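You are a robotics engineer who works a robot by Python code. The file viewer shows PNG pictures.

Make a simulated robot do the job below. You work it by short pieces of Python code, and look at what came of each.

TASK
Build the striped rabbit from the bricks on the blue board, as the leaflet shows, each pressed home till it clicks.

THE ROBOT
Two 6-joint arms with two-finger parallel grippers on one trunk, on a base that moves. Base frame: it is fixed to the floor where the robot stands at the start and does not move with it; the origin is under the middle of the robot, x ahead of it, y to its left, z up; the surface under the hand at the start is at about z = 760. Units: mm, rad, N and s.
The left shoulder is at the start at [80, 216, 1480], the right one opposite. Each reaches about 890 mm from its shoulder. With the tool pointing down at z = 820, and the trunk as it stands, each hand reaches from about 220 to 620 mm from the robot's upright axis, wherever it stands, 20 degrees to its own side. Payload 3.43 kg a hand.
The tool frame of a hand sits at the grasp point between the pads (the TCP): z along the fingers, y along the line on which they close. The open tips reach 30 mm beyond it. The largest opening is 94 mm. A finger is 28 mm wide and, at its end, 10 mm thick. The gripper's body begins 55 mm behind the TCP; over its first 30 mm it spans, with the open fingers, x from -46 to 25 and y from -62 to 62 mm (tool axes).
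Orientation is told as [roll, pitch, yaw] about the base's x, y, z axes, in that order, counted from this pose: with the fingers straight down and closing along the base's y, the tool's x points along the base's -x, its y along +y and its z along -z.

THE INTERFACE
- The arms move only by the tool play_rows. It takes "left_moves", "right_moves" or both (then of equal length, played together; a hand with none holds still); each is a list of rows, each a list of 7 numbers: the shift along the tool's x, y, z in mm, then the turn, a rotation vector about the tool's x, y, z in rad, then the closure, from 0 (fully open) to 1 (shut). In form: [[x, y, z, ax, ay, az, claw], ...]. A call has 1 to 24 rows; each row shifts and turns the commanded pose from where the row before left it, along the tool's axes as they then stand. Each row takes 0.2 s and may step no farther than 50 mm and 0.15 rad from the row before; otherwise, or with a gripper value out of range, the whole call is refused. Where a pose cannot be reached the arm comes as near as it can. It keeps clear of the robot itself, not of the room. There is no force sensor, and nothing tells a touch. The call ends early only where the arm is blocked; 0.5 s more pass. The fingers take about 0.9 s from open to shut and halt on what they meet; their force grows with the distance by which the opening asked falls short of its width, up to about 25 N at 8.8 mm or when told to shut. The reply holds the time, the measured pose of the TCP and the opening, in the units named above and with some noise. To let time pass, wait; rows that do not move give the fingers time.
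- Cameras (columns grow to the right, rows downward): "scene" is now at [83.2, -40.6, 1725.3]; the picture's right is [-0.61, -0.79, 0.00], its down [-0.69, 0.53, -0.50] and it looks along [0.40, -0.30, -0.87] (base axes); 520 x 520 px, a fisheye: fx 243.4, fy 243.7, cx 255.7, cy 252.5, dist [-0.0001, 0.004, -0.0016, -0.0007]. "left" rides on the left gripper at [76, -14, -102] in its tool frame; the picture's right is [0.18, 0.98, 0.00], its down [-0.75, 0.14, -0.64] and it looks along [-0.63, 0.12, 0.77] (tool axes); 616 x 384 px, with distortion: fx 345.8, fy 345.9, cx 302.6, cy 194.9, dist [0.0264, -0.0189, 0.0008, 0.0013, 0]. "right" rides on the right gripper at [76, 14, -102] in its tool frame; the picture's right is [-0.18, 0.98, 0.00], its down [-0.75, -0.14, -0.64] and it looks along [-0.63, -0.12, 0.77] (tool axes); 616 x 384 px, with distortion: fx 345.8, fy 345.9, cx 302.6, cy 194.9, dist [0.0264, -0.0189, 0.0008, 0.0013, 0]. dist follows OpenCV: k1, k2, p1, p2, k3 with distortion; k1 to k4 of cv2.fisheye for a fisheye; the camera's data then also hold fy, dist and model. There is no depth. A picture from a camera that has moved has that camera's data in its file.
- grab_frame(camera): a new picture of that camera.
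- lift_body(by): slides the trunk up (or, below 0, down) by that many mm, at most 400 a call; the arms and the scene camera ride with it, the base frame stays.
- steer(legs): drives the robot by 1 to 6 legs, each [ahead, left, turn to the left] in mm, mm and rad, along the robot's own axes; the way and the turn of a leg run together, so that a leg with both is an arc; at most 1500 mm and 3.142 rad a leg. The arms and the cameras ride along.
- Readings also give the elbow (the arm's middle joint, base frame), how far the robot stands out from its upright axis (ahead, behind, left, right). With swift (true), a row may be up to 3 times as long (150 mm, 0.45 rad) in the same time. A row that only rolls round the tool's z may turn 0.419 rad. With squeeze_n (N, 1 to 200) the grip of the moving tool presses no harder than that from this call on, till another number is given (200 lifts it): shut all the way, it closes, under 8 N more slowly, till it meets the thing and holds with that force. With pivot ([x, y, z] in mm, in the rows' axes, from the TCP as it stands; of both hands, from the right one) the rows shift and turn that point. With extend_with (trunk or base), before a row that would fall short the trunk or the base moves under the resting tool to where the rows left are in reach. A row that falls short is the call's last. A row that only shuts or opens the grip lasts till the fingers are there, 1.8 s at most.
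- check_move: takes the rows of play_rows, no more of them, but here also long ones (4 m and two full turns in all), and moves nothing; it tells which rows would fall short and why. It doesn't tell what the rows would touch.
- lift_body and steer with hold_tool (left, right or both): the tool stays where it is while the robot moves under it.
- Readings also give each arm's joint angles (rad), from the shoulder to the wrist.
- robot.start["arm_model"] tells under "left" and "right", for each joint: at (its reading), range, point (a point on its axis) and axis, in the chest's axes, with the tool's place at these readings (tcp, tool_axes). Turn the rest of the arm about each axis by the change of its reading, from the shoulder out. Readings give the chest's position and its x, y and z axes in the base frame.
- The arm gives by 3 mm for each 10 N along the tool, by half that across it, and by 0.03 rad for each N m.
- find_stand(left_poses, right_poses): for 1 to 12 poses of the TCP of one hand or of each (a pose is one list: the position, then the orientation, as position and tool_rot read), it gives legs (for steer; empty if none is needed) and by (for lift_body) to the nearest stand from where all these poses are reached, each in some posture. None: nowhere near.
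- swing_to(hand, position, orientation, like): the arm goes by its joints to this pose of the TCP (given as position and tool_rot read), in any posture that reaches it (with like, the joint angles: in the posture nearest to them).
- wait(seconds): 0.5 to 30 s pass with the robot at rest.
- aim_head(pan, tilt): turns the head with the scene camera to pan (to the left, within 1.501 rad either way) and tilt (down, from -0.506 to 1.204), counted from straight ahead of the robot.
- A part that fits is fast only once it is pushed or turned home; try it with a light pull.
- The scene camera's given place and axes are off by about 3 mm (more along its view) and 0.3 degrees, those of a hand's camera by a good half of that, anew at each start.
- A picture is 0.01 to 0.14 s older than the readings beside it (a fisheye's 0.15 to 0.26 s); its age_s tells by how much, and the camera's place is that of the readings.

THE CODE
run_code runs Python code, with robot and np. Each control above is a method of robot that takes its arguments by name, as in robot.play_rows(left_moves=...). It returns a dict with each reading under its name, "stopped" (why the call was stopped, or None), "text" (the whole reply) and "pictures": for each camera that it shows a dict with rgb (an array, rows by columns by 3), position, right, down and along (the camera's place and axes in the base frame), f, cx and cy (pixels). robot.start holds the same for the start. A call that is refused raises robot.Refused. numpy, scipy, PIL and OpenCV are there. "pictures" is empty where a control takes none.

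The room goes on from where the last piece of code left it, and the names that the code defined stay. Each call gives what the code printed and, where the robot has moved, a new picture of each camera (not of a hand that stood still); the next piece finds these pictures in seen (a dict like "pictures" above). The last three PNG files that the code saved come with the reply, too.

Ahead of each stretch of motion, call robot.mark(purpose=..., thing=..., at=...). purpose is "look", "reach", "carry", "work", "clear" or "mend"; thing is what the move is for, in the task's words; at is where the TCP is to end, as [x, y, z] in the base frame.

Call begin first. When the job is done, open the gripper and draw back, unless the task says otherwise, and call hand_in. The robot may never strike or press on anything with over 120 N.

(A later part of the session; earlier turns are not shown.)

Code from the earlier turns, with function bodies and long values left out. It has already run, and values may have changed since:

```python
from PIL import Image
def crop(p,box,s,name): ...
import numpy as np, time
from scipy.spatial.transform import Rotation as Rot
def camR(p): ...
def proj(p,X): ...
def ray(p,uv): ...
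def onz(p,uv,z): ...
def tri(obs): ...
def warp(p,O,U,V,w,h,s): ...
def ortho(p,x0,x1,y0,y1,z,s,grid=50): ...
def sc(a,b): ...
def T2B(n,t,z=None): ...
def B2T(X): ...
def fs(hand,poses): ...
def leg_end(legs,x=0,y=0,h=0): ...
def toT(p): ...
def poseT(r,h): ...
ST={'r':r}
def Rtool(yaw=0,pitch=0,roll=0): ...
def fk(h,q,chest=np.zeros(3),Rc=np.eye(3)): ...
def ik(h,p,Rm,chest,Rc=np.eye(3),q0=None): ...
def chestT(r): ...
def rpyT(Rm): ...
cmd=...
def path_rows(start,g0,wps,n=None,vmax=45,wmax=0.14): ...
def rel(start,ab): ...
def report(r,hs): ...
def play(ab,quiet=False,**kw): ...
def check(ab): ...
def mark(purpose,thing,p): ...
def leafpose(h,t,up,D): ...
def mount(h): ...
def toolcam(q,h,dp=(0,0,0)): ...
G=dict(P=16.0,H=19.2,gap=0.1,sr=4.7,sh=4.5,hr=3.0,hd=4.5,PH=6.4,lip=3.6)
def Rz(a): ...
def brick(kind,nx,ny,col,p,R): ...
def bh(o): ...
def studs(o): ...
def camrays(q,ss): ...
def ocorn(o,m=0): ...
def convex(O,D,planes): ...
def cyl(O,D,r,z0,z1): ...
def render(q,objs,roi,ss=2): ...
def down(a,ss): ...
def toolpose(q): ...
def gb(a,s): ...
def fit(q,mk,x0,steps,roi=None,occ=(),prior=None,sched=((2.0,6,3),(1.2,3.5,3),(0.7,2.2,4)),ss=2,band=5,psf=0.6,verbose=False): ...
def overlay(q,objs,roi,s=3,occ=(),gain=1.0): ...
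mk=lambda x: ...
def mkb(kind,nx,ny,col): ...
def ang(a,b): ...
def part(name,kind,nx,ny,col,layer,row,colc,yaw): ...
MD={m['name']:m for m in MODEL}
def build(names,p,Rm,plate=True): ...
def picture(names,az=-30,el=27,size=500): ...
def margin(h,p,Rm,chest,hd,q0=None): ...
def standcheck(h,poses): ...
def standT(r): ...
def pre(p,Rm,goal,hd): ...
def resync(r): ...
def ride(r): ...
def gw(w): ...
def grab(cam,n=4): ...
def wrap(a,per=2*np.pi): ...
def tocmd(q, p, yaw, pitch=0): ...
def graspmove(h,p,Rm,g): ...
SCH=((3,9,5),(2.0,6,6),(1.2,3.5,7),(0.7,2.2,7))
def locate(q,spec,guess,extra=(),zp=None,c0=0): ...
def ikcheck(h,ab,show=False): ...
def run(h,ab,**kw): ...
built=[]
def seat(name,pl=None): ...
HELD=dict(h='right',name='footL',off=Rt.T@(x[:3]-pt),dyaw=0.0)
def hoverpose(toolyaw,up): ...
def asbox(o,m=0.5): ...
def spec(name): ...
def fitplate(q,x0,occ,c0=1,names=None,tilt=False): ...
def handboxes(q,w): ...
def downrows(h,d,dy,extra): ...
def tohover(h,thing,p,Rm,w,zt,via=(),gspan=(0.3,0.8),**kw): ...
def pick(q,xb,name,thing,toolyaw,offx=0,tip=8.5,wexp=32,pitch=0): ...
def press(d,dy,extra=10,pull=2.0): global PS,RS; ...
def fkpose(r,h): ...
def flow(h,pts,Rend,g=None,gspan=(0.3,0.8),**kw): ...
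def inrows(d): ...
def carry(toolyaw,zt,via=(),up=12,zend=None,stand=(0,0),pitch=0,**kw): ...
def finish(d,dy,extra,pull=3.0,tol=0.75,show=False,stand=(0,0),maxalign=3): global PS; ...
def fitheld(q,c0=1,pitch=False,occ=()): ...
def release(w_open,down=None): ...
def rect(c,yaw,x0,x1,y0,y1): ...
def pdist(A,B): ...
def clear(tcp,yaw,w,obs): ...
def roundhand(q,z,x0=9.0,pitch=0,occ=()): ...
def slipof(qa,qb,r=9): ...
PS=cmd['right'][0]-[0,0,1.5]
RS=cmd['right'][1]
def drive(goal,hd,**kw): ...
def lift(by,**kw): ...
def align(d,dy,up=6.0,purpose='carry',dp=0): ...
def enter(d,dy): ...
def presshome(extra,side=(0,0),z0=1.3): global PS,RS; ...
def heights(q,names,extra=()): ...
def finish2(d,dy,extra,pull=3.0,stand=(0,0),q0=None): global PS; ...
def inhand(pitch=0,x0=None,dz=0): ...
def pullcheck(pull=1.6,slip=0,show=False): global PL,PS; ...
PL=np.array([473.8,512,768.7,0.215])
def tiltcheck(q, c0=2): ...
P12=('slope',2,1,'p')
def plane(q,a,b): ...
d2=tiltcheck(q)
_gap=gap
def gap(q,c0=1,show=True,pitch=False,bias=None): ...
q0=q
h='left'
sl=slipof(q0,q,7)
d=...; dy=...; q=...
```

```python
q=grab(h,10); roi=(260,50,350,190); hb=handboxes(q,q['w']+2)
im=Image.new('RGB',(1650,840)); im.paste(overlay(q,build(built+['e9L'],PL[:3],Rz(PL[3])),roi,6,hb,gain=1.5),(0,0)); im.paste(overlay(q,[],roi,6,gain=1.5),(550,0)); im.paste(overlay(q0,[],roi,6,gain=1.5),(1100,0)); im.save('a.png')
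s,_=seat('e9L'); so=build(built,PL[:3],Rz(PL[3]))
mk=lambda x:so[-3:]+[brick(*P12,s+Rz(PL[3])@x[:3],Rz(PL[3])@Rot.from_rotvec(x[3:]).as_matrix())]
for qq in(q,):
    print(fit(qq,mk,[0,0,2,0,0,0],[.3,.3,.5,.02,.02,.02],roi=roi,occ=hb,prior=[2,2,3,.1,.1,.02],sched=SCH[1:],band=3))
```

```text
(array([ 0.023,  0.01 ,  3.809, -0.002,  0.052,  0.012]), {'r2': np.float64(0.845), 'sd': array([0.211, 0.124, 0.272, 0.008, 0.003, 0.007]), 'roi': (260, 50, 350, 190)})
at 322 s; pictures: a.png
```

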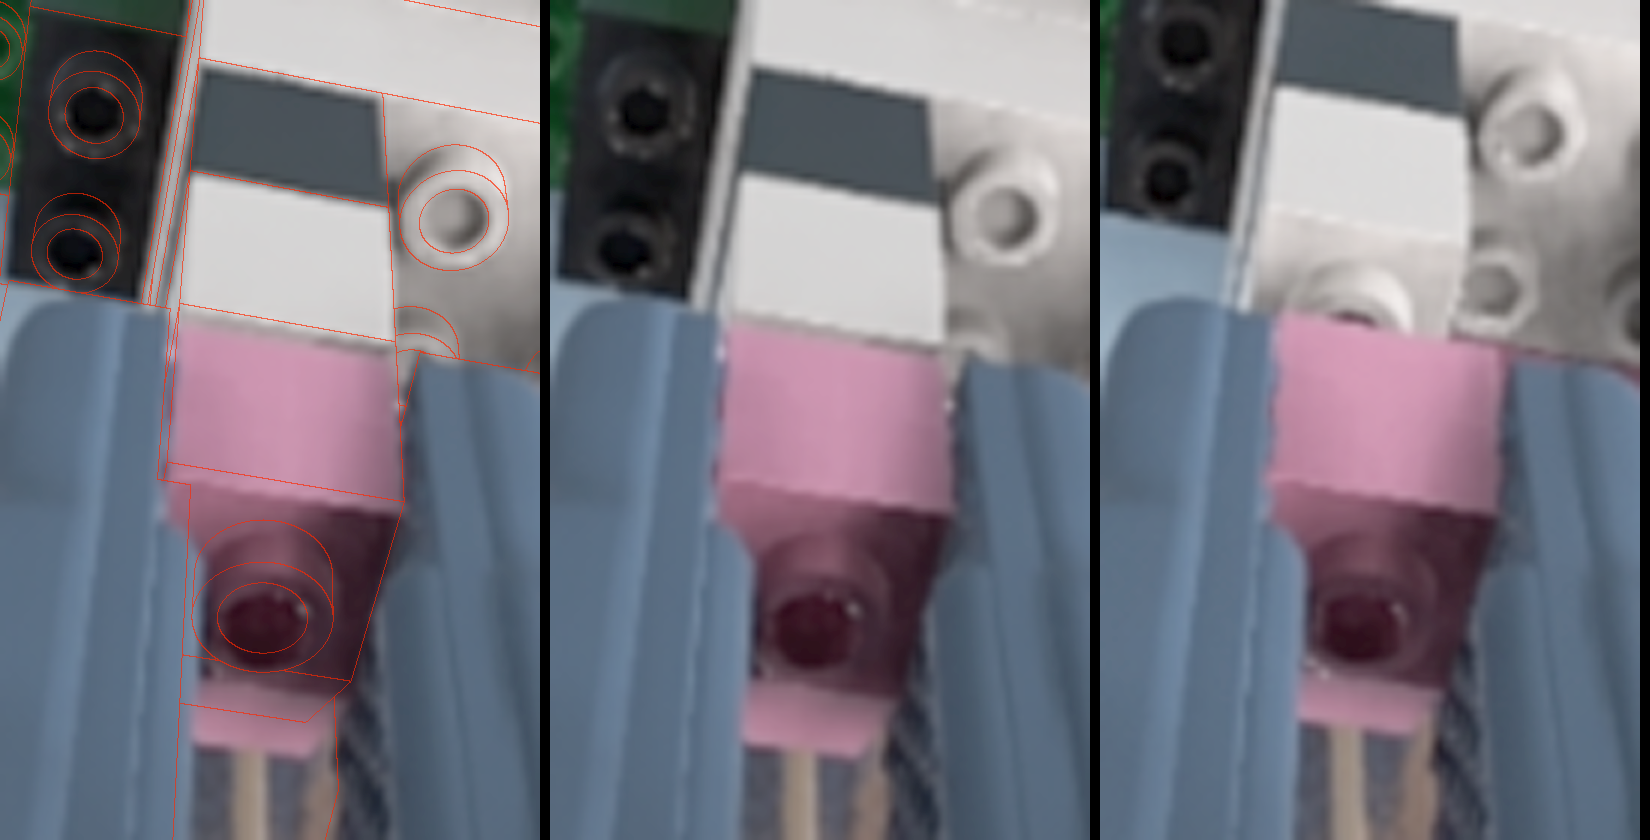

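```python
p=PS+[0,0,6.5]
mark('mend',HELD['thing'],p); play({h:path_rows(cmd[h],1,[(p,RS,1,8)])})
q=grab(h,12); HELD['off']=np.array([-3.6,-0.2,36.2]); d,dy=gap(q,c0=0,show=False)
tc=toolcam(q,h); tc['cam']=h; Rn=Rtool(0,-0.125).T
def slopefit(qq,x0,pri,gam=1.0):
    tc=toolcam(qq,h); tc['cam']=h; G['gam']=gam
    mk=lambda x:[brick(*P12,x[:3],Rot.from_rotvec([0,x[3],0]).as_matrix()@Rn@Rz(np.pi+x[4]))]
    x,inf=fit(tc,mk,x0,[.3,.3,.5,.02,.02],occ=handboxes(tc,qq['w']+2),prior=pri,sched=SCH[2:],band=3); G['gam']=1; print(x,inf['r2'],inf['sd']); return x,overlay(tc,mk(x),(270,85,340,185),6,gain=1.5)
im=Image.new('RGB',(1720,600))
for k,(qq,z,zp) in enumerate(((q0,37.3,3),(q0,36,.02),(q,36.2,3),(q,36,.02))):
    x,a=slopefit(qq,[-3.5,-0.2,z,0 if qq is q0 else 0.04,0],[2,1,zp,.1,.003]); im.paste(a,(k*430,0))
im.save('a.png')
```

```text
left T [475.8 536.5 973.6] rpy [ 0.007 -0.116 -2.925] err [-0.8 -2.1  2.6] w 14.8 q [-0.278, -0.175, 0.0, 2.026, 0.068, -1.951, -2.62]
 t 322.9 chest [ 138.7  409.2 1485.9] stopped None
hand [-3.6 -0.2 36.2] dyaw -3.142 r2 fixed | plate [474.534 512.227 769.47    0.217] r2 0.74 | to seat (rows,cols,z) [ 0.38  0.21 -8.57] turn 0.001
with free tilt [ 0.217  0.003 -0.002] 0.748 to seat [ 0.136 -0.01  -8.834]
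[-3.731 -0.174 36.536 -0.006  0.   ] 0.661 [0.194 0.138 0.337 0.003 0.003]
[-3.417 -0.262 36.002 -0.005  0.   ] 0.652 [0.058 0.147 0.02  0.003 0.003]
[-2.257  0.12  35.686  0.03   0.001] 0.487 [0.332 0.177 0.55  0.005 0.003]
[-5.039  0.207 36.    -0.064 -0.   ] 0.555 [0.091 0.145 0.02  0.005 0.003]
at 323 s; pictures: scene, left, a.png
```

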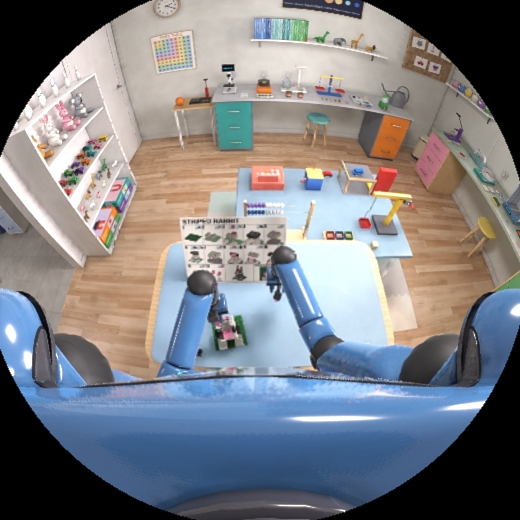

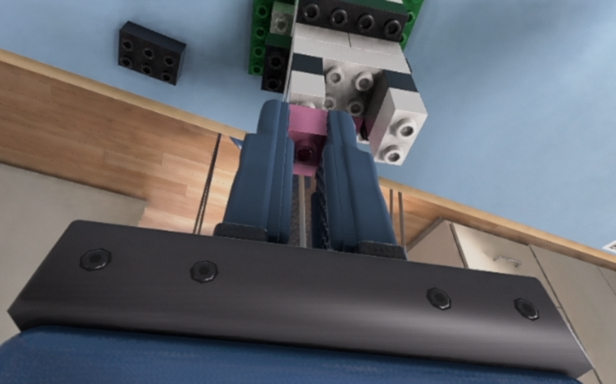

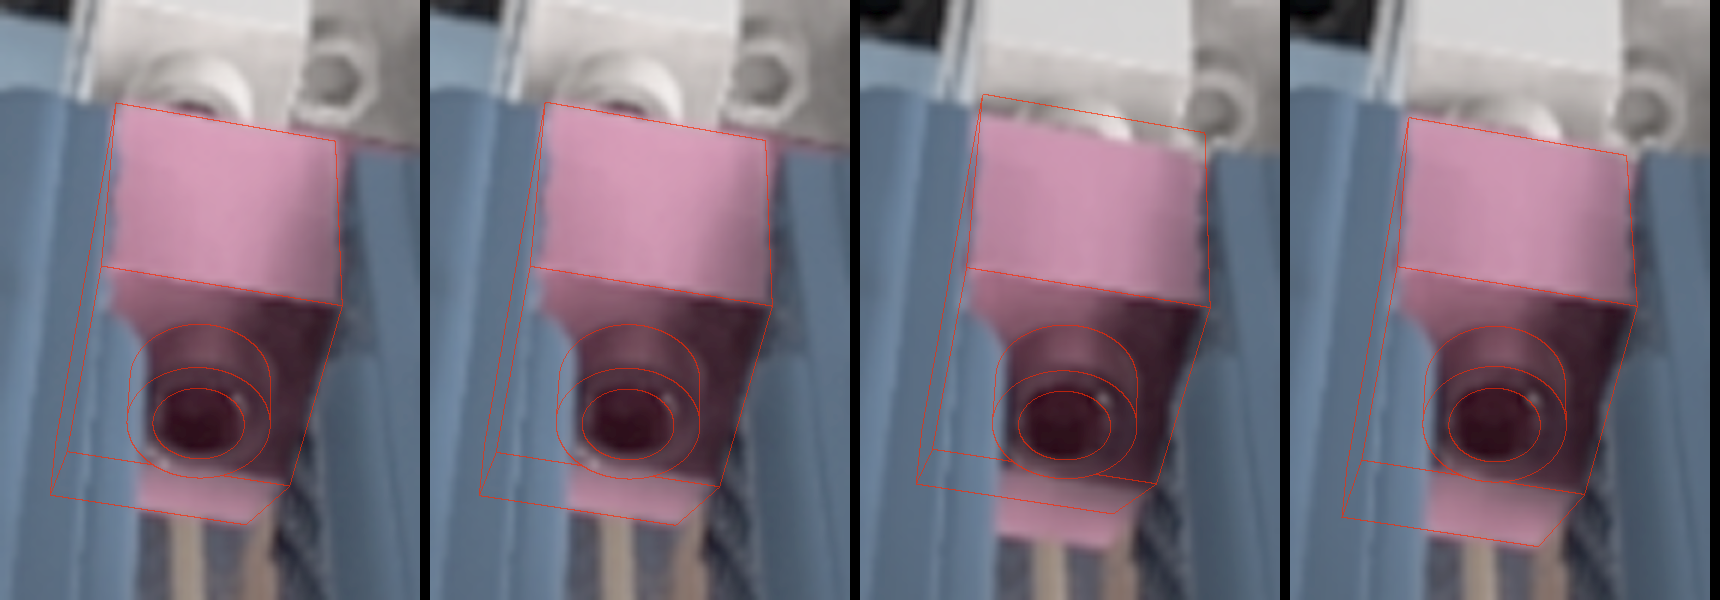

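```python
for gam in(0.6,1.0,1.6): x,a=slopefit(q,[-5.0,-0.2,36,-0.06,0],[2,1,3,.1,.003],gam)
x,a=slopefit(q,[-5.0,-0.2,36,-0.06,0],[2,.05,0.3,.1,.003])
HELD['off']=np.array([x[0],-0.2,x[2]]); ptar=-0.125-x[3]; pnow=rpyT(toolpose(q)[1])[1]; print('level at',ptar,'now',pnow)
d,dy=gap(q,c0=2,show=False)
align(d,0,6.0,'mend',dp=ptar-pnow); q=grab(h,6); d,dy=gap(q,c0=0,show=True); print(rpyT(toolpose(q)[1])); q0=q
```

```text
[-5.112  0.141 36.026 -0.066 -0.   ] 0.56 [0.259 0.116 0.419 0.005 0.003]
[-4.588  0.142 35.205 -0.064  0.   ] 0.555 [0.205 0.155 0.342 0.004 0.003]
[-4.455  0.131 35.016 -0.063  0.001] 0.566 [0.234 0.239 0.406 0.004 0.003]
[-4.945 -0.176 35.826 -0.064 -0.   ] 0.533 [0.162 0.048 0.246 0.005 0.003]
level at -0.06105973399600681 now -0.11904597166593178
hand [-4.95 -0.2  35.83] dyaw -3.142 r2 fixed | plate [474.539 512.228 769.478   0.217] r2 0.74 | to seat (rows,cols,z) [ 1.68  0.2  -9.09] turn 0.001
with free tilt [ 0.217  0.003 -0.002] 0.748 to seat [ 1.41  -0.028 -9.394]
hand [-4.95 -0.2  35.83] dyaw -3.142 r2 fixed | plate [474.401 509.988 769.072   0.218] r2 0.777 | to seat (rows,cols,z) [-0.33  0.08 -5.56] turn 0.001
with free tilt [ 0.218  0.001 -0.002] 0.78 to seat [-0.505 -0.002 -5.77 ]
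[ 0.002 -0.061 -2.924]
at 323 s; pictures: scene, left, a.png
```

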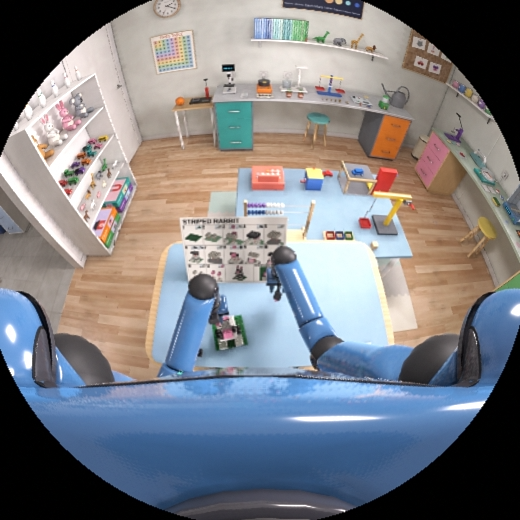

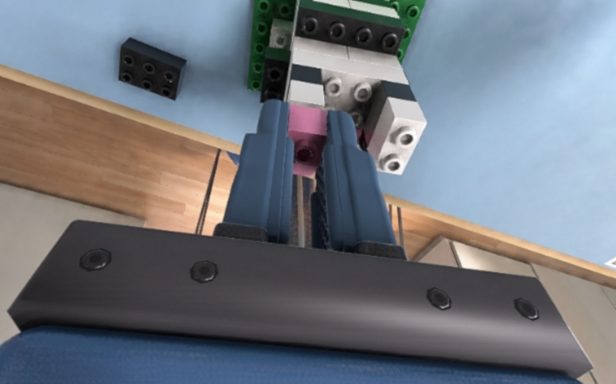

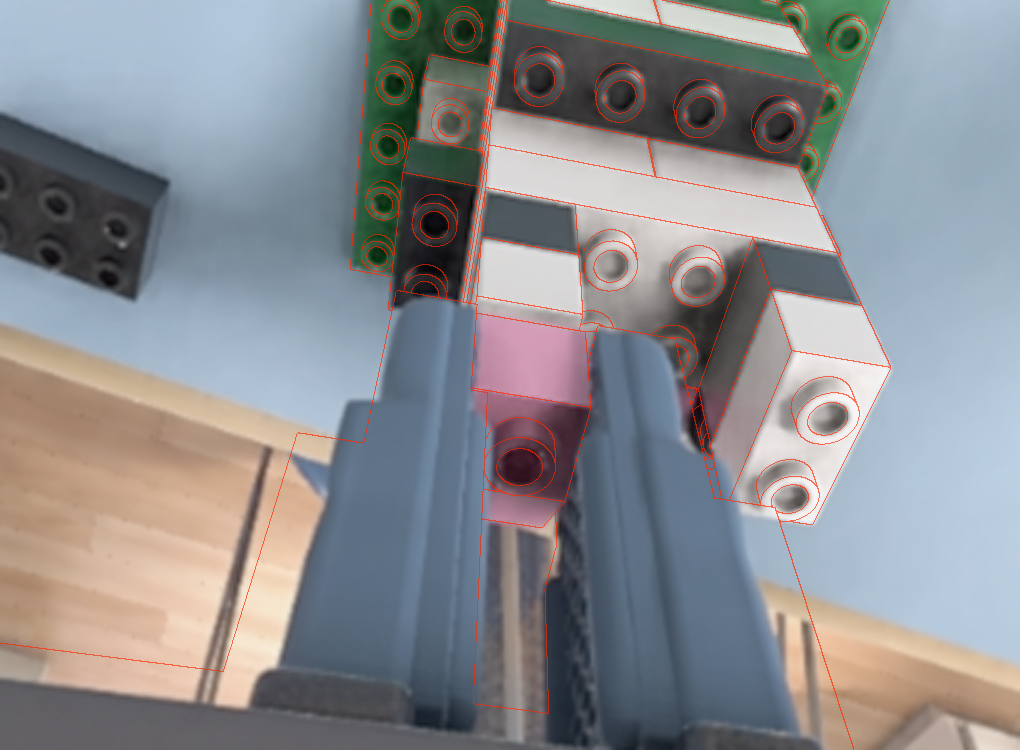

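```python
align(d+Rz(PL[3])@[-0.1,-0.1,0],0,1.3,'work'); q=grab(h,6); d,dy=gap(q,c0=0,show=False); slipof(q0,q,7)
```

```text
hand [-4.95 -0.2  35.83] dyaw -3.142 r2 fixed | plate [474.347 511.836 769.337   0.217] r2 0.777 | to seat (rows,cols,z) [-0.44 -0.14 -2.81] turn 0.000
with free tilt [ 0.218  0.001 -0.002] 0.778 to seat [-0.667 -0.238 -3.062]
slide in the pads (mm, match) [(0.0, 0.96)]
at 324 s; pictures: scene
```

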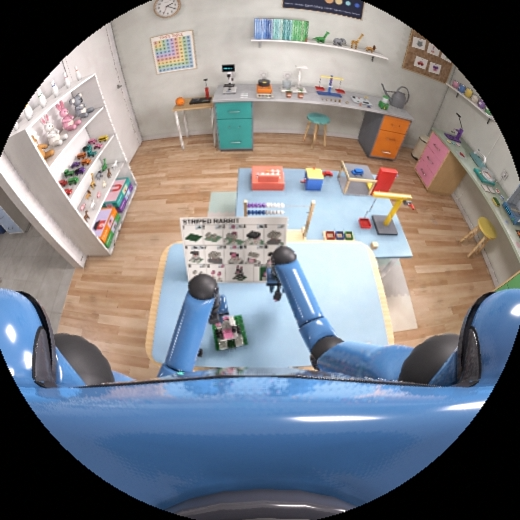

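```python
q,d,dy=presshome(6.5); sl=slipof(q0,q,7); print('gap',-d[2]+sl,ST['r']['left_gripper_width'])
if -d[2]+sl<1: q,d,dy=pullcheck(1.8,sl)
roi=(260,50,350,190); hb=handboxes(q,q['w']+2); q=grab(h,6); d,dy=_gap(q,1,False)
im=Image.new('RGB',(730,560)); im.paste(overlay(q,build(built+['e9L'],PL[:3],Rz(PL[3])),roi,4,hb,gain=1.5),(0,0)); im.paste(overlay(q,[],roi,4,gain=1.5),(365,0)); im.save('a.png')
```

```text
hand [-4.95 -0.2  35.83] dyaw -3.142 r2 fixed | plate [474.711 510.353 768.534   0.216] r2 0.784 | to seat (rows,cols,z) [-0.31 -0.18 -2.23] turn 0.002
with free tilt [ 0.217 -0.    -0.003] 0.791 to seat [-0.521 -0.153 -2.406]
slide in the pads (mm, match) [(-0.26, 0.94)]
gap 2.085113167198241 14.8
hand [-4.95 -0.2  35.83] dyaw -3.142 r2 fixed | plate [474.711 510.355 768.539   0.216] r2 0.783 | to seat (rows,cols,z) [-0.31 -0.18 -2.23] turn 0.002
at 325 s; pictures: scene, a.png
```

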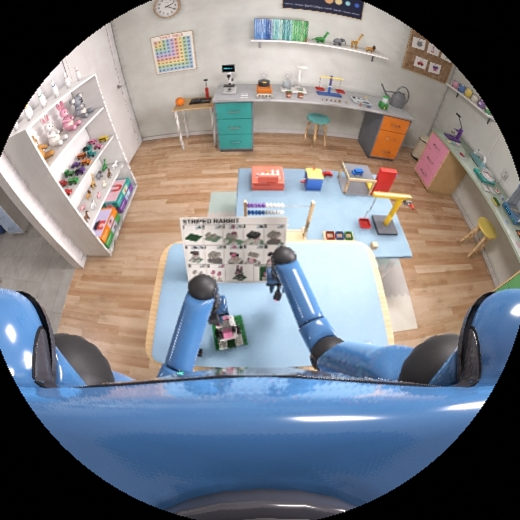

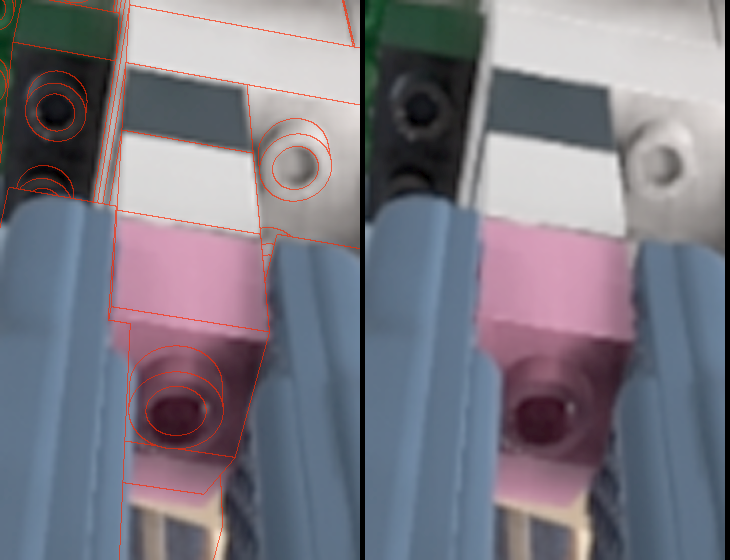

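```python
print('deflection',fkpose(ST['r'],h)-cmd[h][0])
mark('work',HELD['thing'],PS); r=play({h:path_rows(cmd[h],1,[(cmd[h][0]-[0,0,2.5],RS,1,1.3)])}); print('deflection',fkpose(r,h)-cmd[h][0])
q=grab(h,6); d,dy=gap(q,c0=0,show=False); sl=slipof(q0,q,7); print('gap',-d[2]+sl)
im=Image.new('RGB',(730,560)); im.paste(overlay(q,build(built+['e9L'],PL[:3],Rz(PL[3])),roi,4,handboxes(q,q['w']+2),gain=1.5),(0,0)); im.paste(overlay(q,[],roi,4,gain=1.5),(365,0)); im.save('a.png')
```

```text
deflection [-0.539 -1.493 11.294]
left T [476.1 537.4 965.3] rpy [ 0.009 -0.051 -2.926] err [ 0.6 -0.9 11.8] w 14.8 q [-0.297, -0.206, 0.0, 2.035, 0.037, -1.869, -2.615]
 t 325.2 chest [ 137.1  408.4 1487.5] stopped None
deflection [-0.739 -1.893 13.071]
hand [-4.95 -0.2  35.83] dyaw -3.142 r2 fixed | plate [473.654 511.335 768.726   0.218] r2 0.791 | to seat (rows,cols,z) [-0.53 -0.1  -1.81] turn 0.002
with free tilt [ 0.219  0.001 -0.002] 0.793 to seat [-0.721 -0.184 -1.999]
slide in the pads (mm, match) [(-0.0, 0.92)]
gap 1.9309689805394612
at 325 s; pictures: scene, a.png
```

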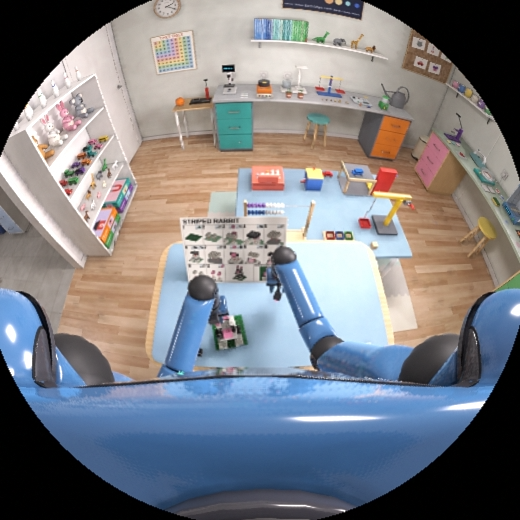

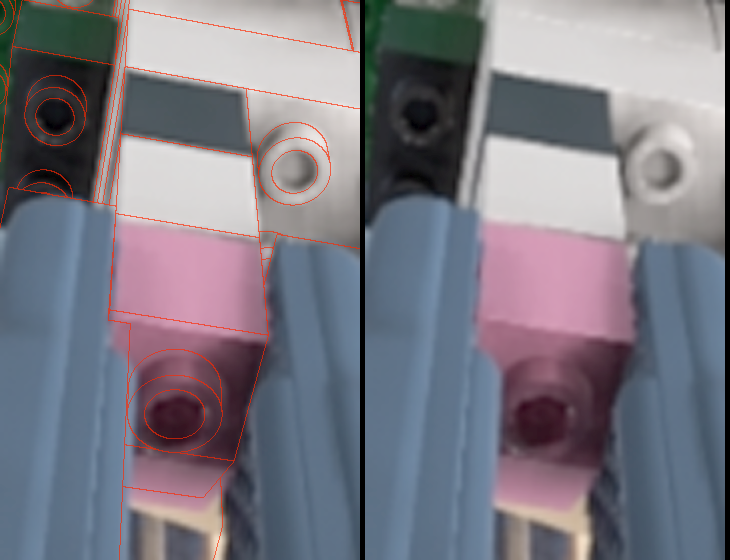

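```python
p0,Ra=cmd[h]; e=rpyT(Ra); piv=p0+Ra@HELD['off']; Rm=Rtool(e[2],e[1]+0.055,e[0]); p=piv-Rm@HELD['off']+[0,0,0.5]
mark('work',HELD['thing'],p); r=play({h:path_rows(cmd[h],1,[(p,Rm,1)],n=3)}); print('deflection',fkpose(r,h)-cmd[h][0])
q=grab(h,6); d,dy=gap(q,c0=0,show=False); sl=slipof(q0,q,7); print('gap',-d[2]+sl)
im=Image.new('RGB',(730,560)); im.paste(overlay(q,build(built+['e9L'],PL[:3],Rz(PL[3])),roi,4,handboxes(q,q['w']+2),gain=1.5),(0,0)); im.paste(overlay(q,[],roi,4,gain=1.5),(365,0)); im.save('a.png')
```

```text
left T [472.7 535.4 964.6] rpy [ 0.008 -0.001 -2.926] err [-0.9 -2.6 10.2] w 14.9 q [-0.319, -0.237, 0.0, 2.059, 0.009, -1.819, -2.599]
 t 326.2 chest [ 137.8  407.  1487.2] stopped None
deflection [-0.706 -2.694 10.582]
hand [-4.95 -0.2  35.83] dyaw -3.142 r2 fixed | plate [472.933 511.242 769.187   0.216] r2 0.781 | to seat (rows,cols,z) [-0.93 -0.13 -0.46] turn 0.001
with free tilt [ 0.217 -0.    -0.002] 0.787 to seat [-1.066 -0.078 -0.537]
slide in the pads (mm, match) [(-0.01, 0.85)]
gap 0.4996042349610741
at 326 s; pictures: scene, a.png
```

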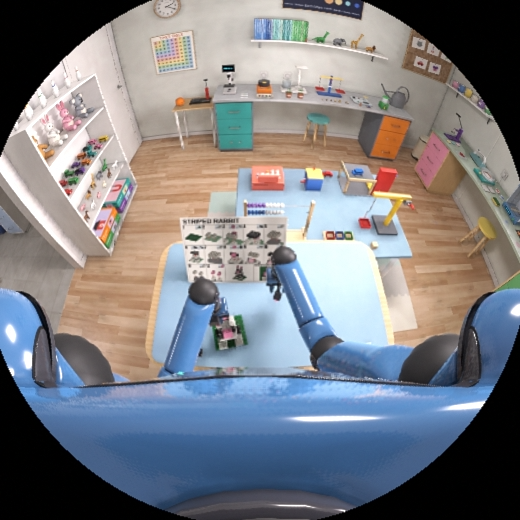

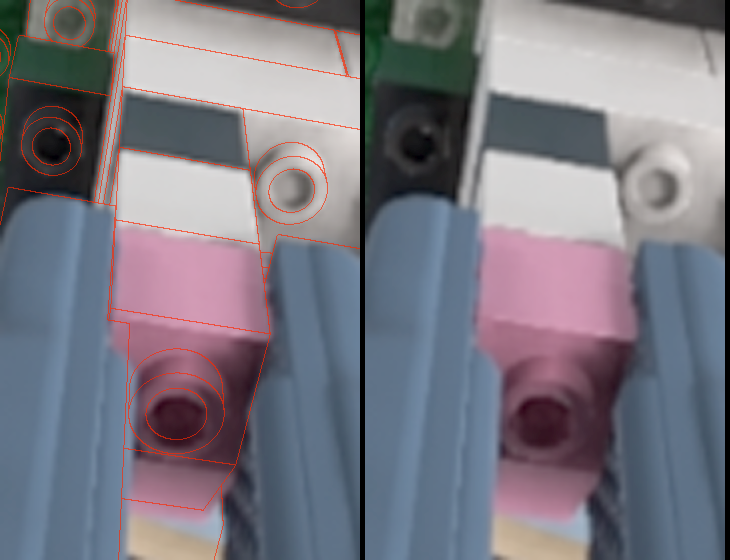

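```python
def seatfit(q,name,sp,names=None):
    s,yw=seat(name); so=build([n for n in built if n!=name],PL[:3],Rz(PL[3])); c=proj(q,s+[0,0,10]); roi=(int(c[0]-45),int(max(c[1]-75,0)),int(c[0]+45),int(c[1]+60))
    mk=lambda x:so[-4:]+[brick(*sp,s+[0,0,x[0]],Rz(yw)@Rot.from_rotvec([0,x[1],0]).as_matrix())]
    for z0 in(0,2):
        x,inf=fit(q,mk,[z0,0],[.5,.02],roi=roi,occ=handboxes(q,q['w']+2),prior=[3,.1],sched=SCH[2:],band=3); print('proud',x,inf['r2'])
seatfit(q,'e9L',P12)
# the seat in commanded terms, for the rocked hand
RS=cmd[h][1]; free=1.5; PS=cmd[h][0]+[0,0,10.58-free]
mark('work',HELD['thing'],PS); r=play({h:path_rows(cmd[h],1,[(PS+[0,0,2.0],RS,1,6)])}); print('deflection',fkpose(r,h)-cmd[h][0])
q=grab(h,6); d,dy=gap(q,c0=0,show=False); seatfit(q,'e9L',P12)
im=Image.new('RGB',(730,560)); im.paste(overlay(q,build(built+['e9L'],PL[:3],Rz(PL[3])),roi,4,handboxes(q,q['w']+2),gain=1.5),(0,0)); im.paste(overlay(q,[],roi,4,gain=1.5),(365,0)); im.save('a.png')
```

```text
proud [2.011 0.011] 0.811
proud [2.024 0.012] 0.811
left T [474.  535.8 968.3] rpy [ 0.006 -0.002 -2.926] err [ 0.4 -2.2  2.9] w 14.8 q [-0.325, -0.239, 0.0, 2.07, 0.007, -1.831, -2.594]
 t 327.0 chest [ 140.7  408.4 1486.4] stopped None
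deflection [-0.302 -2.087  1.293]
hand [-4.95 -0.2  35.83] dyaw -3.142 r2 fixed | plate [474.852 510.91  768.388   0.217] r2 0.792 | to seat (rows,cols,z) [ 0.21 -0.41 -2.63] turn 0.001
with free tilt [ 0.218 -0.001 -0.001] 0.796 to seat [ 0.108 -0.307 -2.696]
proud [2.25  0.056] 0.756
proud [2.238 0.056] 0.756
at 327 s; pictures: scene, a.png
```

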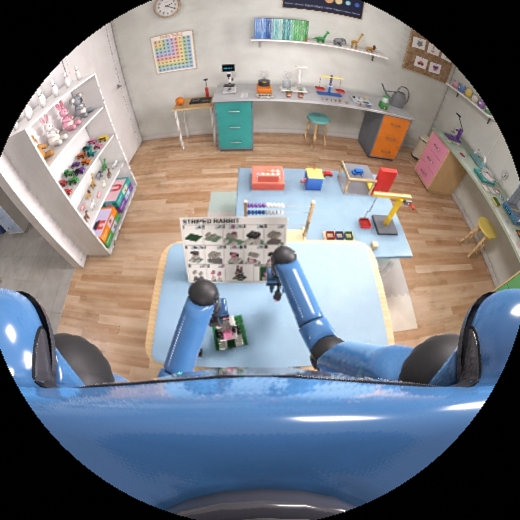

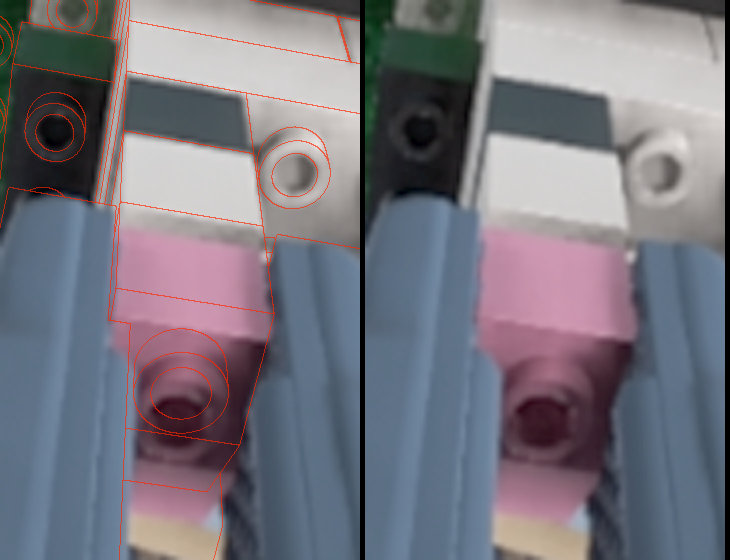

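```python
x,a=slopefit(q,[-6.0,-0.2,34.8,-0.11,0],[2,.05,2,.1,.003]); x2,a2=slopefit(q,[-6.0,-0.2,34.2,-0.12,0],[2,.05,.05,.1,.003])
im=Image.new('RGB',(860,600)); im.paste(a,(0,0)); im.paste(a2,(430,0)); im.save('b.png')
# straight back down the way it came up
p=PS+[0,0,-2.0]
mark('mend',HELD['thing'],p); r=play({h:path_rows(cmd[h],1,[(p,RS,1,3)])}); print('deflection',fkpose(r,h)-cmd[h][0])
q=grab(h,6); d,dy=gap(q,c0=0,show=False); seatfit(q,'e9L',P12)
im=Image.new('RGB',(730,560)); im.paste(overlay(q,build(built+['e9L'],PL[:3],Rz(PL[3])),roi,4,handboxes(q,q['w']+2),gain=1.5),(0,0)); im.paste(overlay(q,[],roi,4,gain=1.5),(365,0)); im.save('a.png')
```

```text
[-5.119 -0.179 32.915 -0.138 -0.   ] 0.678 [0.19  0.043 0.342 0.004 0.003]
[-5.767 -0.139 34.191 -0.133 -0.001] 0.675 [0.089 0.041 0.05  0.004 0.003]
left T [473.  537.6 965.5] rpy [ 0.006 -0.001 -2.924] err [-0.6 -0.4  4.1] w 14.8 q [-0.321, -0.239, 0.0, 2.063, 0.007, -1.82, -2.597]
 t 327.6 chest [ 140.2  408.7 1486.7] stopped None
deflection [ 0.849 -1.216  3.453]
hand [-4.95 -0.2  35.83] dyaw -3.142 r2 fixed | plate [474.709 511.599 769.238   0.218] r2 0.791 | to seat (rows,cols,z) [-0.39 -1.21 -0.57] turn 0.001
with free tilt [ 0.218  0.    -0.001] 0.793 to seat [-0.492 -1.239 -0.704]
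proud [-1.196 -0.076] 0.783
proud [2.809 0.   ] 0.787
at 328 s; pictures: scene, b.png, a.png
```

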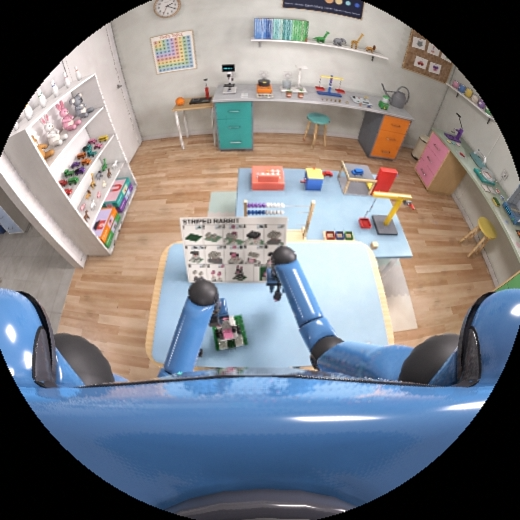

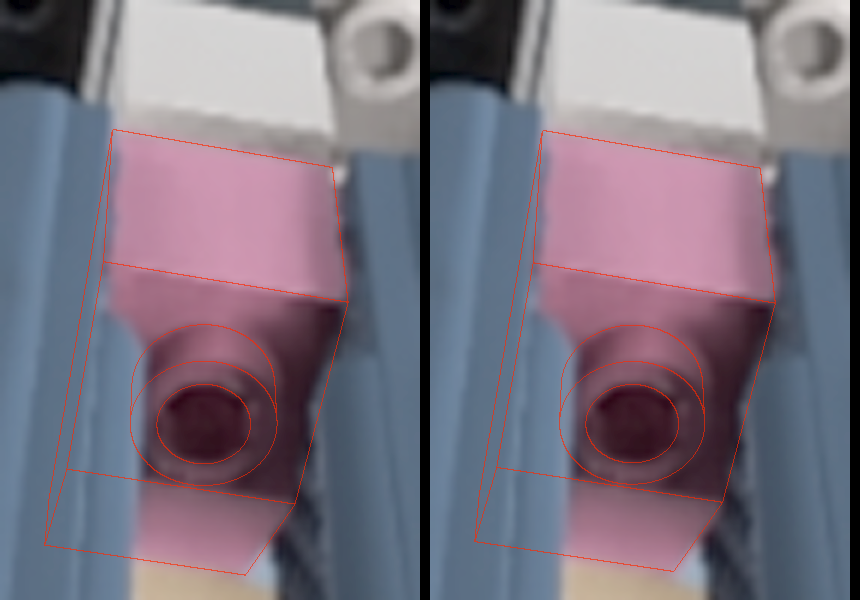

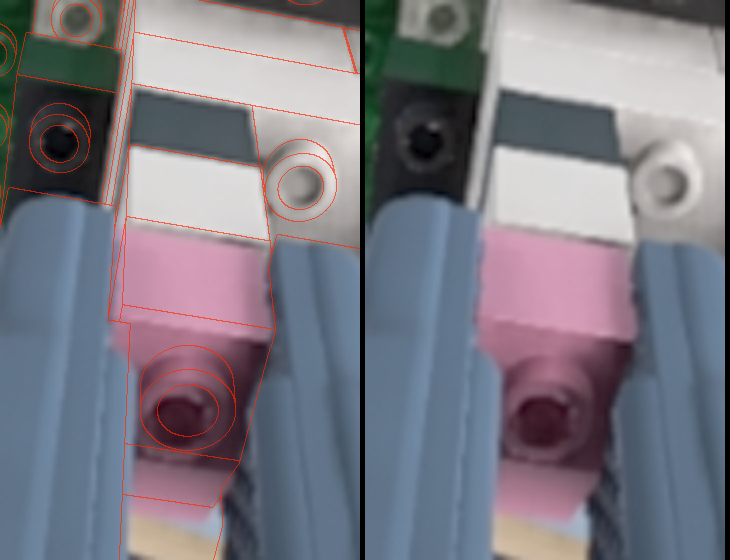

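```python
import inspect
from PIL import Image
q=grab('left',8)
Image.fromarray(q['rgb']).resize((1232,768),Image.LANCZOS).save('a.png')
Image.fromarray(q['rgb'][60:260,220:400]).resize((900,1000),Image.BICUBIC).save('b.png')
qs=grab('scene',4); Image.fromarray(qs['rgb']).resize((1040,1040),Image.LANCZOS).save('c.png')
print(toolpose(q), poseT(ST['r'],'left'), seat('e9L'), seat('e9R'))
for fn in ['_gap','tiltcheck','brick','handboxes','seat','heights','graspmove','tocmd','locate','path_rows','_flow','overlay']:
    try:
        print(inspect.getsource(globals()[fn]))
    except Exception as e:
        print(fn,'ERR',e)
print(MD)
```

```text
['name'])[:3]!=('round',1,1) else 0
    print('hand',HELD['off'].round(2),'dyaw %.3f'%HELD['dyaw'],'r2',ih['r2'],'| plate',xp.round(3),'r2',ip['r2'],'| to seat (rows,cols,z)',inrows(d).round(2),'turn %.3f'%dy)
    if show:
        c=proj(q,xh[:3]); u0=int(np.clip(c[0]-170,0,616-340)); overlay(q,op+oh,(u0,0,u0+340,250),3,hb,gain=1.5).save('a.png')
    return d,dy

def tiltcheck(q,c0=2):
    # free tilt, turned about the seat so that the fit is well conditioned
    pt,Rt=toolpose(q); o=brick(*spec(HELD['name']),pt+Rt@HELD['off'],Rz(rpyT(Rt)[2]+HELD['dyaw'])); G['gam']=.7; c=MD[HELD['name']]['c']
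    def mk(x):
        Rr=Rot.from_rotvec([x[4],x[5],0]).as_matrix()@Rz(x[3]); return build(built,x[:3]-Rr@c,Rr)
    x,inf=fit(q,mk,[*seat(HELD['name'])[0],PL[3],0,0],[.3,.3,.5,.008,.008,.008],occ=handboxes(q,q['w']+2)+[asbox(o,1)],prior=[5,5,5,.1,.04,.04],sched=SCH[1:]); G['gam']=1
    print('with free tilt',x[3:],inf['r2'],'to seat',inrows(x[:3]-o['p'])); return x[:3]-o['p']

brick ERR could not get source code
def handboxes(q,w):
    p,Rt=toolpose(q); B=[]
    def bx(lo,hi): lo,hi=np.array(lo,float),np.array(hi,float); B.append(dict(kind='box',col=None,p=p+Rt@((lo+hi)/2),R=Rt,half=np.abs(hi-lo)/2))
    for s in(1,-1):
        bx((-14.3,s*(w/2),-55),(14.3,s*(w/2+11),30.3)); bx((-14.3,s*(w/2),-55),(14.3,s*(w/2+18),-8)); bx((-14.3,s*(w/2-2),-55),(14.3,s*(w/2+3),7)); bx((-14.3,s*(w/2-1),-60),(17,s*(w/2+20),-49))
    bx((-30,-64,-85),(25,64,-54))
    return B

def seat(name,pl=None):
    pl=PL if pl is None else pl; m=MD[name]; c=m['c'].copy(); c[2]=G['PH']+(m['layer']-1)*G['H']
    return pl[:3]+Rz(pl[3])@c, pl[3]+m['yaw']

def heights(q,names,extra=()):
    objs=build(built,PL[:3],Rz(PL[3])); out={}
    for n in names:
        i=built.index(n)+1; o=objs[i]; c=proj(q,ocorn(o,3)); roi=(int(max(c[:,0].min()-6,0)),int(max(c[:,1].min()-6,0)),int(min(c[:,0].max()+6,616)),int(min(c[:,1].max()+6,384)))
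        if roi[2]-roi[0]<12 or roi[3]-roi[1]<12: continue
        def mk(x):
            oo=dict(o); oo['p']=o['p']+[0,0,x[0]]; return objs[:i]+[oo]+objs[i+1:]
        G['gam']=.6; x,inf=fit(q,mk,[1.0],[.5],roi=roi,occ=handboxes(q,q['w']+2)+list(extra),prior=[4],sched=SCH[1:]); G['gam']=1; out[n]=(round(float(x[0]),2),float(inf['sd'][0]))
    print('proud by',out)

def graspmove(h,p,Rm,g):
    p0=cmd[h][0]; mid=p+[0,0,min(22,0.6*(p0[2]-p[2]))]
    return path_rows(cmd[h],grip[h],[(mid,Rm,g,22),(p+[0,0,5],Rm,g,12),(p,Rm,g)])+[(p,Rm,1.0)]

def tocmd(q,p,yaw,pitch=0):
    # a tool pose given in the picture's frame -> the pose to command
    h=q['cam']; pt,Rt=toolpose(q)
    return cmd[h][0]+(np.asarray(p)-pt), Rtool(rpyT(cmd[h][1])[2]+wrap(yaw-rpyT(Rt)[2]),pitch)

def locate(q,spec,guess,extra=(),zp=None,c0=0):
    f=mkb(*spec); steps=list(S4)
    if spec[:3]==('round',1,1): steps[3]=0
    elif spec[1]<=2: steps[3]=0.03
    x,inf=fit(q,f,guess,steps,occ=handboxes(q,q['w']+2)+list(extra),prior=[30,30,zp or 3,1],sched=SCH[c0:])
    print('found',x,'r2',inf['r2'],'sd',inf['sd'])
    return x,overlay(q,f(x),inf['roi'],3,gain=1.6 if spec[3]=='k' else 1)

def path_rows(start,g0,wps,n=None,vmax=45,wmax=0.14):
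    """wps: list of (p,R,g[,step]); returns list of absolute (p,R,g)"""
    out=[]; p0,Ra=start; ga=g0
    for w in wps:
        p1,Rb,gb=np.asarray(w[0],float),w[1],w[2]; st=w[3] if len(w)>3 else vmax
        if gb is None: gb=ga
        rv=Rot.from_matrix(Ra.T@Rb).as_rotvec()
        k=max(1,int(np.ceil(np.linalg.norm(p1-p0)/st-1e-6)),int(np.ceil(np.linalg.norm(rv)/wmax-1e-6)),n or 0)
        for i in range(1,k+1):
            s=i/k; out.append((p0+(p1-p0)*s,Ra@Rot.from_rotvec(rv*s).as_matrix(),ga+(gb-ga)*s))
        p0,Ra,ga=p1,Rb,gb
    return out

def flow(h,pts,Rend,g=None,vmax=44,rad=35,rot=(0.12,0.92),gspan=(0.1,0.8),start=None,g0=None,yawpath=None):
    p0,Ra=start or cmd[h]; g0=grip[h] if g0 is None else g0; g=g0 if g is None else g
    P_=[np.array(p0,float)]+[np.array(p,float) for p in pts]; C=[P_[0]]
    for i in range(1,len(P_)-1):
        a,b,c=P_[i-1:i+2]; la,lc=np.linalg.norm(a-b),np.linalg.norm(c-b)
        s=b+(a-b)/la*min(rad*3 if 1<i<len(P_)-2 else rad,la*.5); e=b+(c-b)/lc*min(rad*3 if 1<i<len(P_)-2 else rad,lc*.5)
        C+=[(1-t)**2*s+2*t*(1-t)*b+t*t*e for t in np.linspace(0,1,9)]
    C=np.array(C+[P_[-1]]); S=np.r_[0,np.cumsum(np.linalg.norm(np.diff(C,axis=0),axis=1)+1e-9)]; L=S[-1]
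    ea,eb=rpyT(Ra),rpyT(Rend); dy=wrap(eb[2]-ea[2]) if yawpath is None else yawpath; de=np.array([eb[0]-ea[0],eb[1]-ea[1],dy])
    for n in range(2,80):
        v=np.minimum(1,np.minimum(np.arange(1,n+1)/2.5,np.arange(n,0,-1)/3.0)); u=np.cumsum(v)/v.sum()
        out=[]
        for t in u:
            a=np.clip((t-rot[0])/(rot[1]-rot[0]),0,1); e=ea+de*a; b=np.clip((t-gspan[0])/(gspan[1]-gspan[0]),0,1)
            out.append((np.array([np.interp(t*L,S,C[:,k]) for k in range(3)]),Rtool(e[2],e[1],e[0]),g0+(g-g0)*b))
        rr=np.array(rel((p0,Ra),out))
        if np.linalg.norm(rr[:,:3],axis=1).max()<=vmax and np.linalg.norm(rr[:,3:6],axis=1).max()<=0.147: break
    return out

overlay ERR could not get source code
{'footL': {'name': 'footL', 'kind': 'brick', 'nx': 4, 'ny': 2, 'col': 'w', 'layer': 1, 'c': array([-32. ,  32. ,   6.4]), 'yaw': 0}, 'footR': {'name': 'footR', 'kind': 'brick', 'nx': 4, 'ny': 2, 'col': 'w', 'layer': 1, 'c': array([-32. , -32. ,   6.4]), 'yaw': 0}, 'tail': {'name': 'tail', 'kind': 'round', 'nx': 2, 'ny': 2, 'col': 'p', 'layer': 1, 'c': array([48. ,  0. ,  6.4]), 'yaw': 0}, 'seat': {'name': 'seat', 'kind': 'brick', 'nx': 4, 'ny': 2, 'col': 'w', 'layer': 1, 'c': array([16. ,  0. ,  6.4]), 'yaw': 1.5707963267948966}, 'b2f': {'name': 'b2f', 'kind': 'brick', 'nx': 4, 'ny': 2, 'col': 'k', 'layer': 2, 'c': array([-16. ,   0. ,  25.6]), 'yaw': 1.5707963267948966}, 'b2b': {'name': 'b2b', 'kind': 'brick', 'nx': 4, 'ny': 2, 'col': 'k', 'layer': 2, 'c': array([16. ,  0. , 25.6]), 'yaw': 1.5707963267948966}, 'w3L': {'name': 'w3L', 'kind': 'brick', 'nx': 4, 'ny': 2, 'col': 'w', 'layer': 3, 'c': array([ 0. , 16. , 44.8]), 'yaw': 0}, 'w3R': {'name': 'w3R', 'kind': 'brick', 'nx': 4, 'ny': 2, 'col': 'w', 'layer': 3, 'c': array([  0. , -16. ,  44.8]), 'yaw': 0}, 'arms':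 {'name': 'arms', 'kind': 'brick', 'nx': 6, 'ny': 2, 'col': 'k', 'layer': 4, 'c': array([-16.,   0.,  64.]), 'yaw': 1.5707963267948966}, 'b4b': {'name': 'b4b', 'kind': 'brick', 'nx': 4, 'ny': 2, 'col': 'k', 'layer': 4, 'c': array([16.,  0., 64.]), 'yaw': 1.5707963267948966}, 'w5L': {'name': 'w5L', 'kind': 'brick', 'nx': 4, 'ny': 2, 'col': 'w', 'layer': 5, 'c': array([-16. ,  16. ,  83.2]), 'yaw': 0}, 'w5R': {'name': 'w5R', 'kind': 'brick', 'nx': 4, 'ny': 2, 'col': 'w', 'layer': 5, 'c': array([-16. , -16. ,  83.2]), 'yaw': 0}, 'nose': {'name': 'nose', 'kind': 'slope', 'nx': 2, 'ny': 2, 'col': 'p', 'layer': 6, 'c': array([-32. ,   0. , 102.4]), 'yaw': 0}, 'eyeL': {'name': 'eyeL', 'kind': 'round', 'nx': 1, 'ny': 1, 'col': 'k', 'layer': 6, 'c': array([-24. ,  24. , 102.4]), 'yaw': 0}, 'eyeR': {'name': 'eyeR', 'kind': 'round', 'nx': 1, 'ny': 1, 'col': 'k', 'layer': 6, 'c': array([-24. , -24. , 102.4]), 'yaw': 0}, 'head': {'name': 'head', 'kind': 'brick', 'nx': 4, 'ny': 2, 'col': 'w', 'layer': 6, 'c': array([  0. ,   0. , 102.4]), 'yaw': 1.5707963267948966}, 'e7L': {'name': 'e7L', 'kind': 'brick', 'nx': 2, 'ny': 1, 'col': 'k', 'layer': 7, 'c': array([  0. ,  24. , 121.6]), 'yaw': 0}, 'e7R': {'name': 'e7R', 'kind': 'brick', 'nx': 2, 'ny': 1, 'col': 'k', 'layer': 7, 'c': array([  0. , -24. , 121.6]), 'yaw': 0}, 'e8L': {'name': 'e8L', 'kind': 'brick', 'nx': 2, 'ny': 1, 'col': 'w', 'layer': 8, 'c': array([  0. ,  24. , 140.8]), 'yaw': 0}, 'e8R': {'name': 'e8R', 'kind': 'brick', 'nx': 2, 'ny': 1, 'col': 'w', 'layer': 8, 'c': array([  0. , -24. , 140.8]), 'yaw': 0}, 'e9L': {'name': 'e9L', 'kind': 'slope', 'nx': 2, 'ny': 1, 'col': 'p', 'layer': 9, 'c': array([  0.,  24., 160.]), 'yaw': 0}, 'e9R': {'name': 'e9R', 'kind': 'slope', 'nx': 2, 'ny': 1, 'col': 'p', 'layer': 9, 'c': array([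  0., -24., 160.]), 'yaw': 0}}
at 328 s; pictures: a.png, b.png, c.png
```

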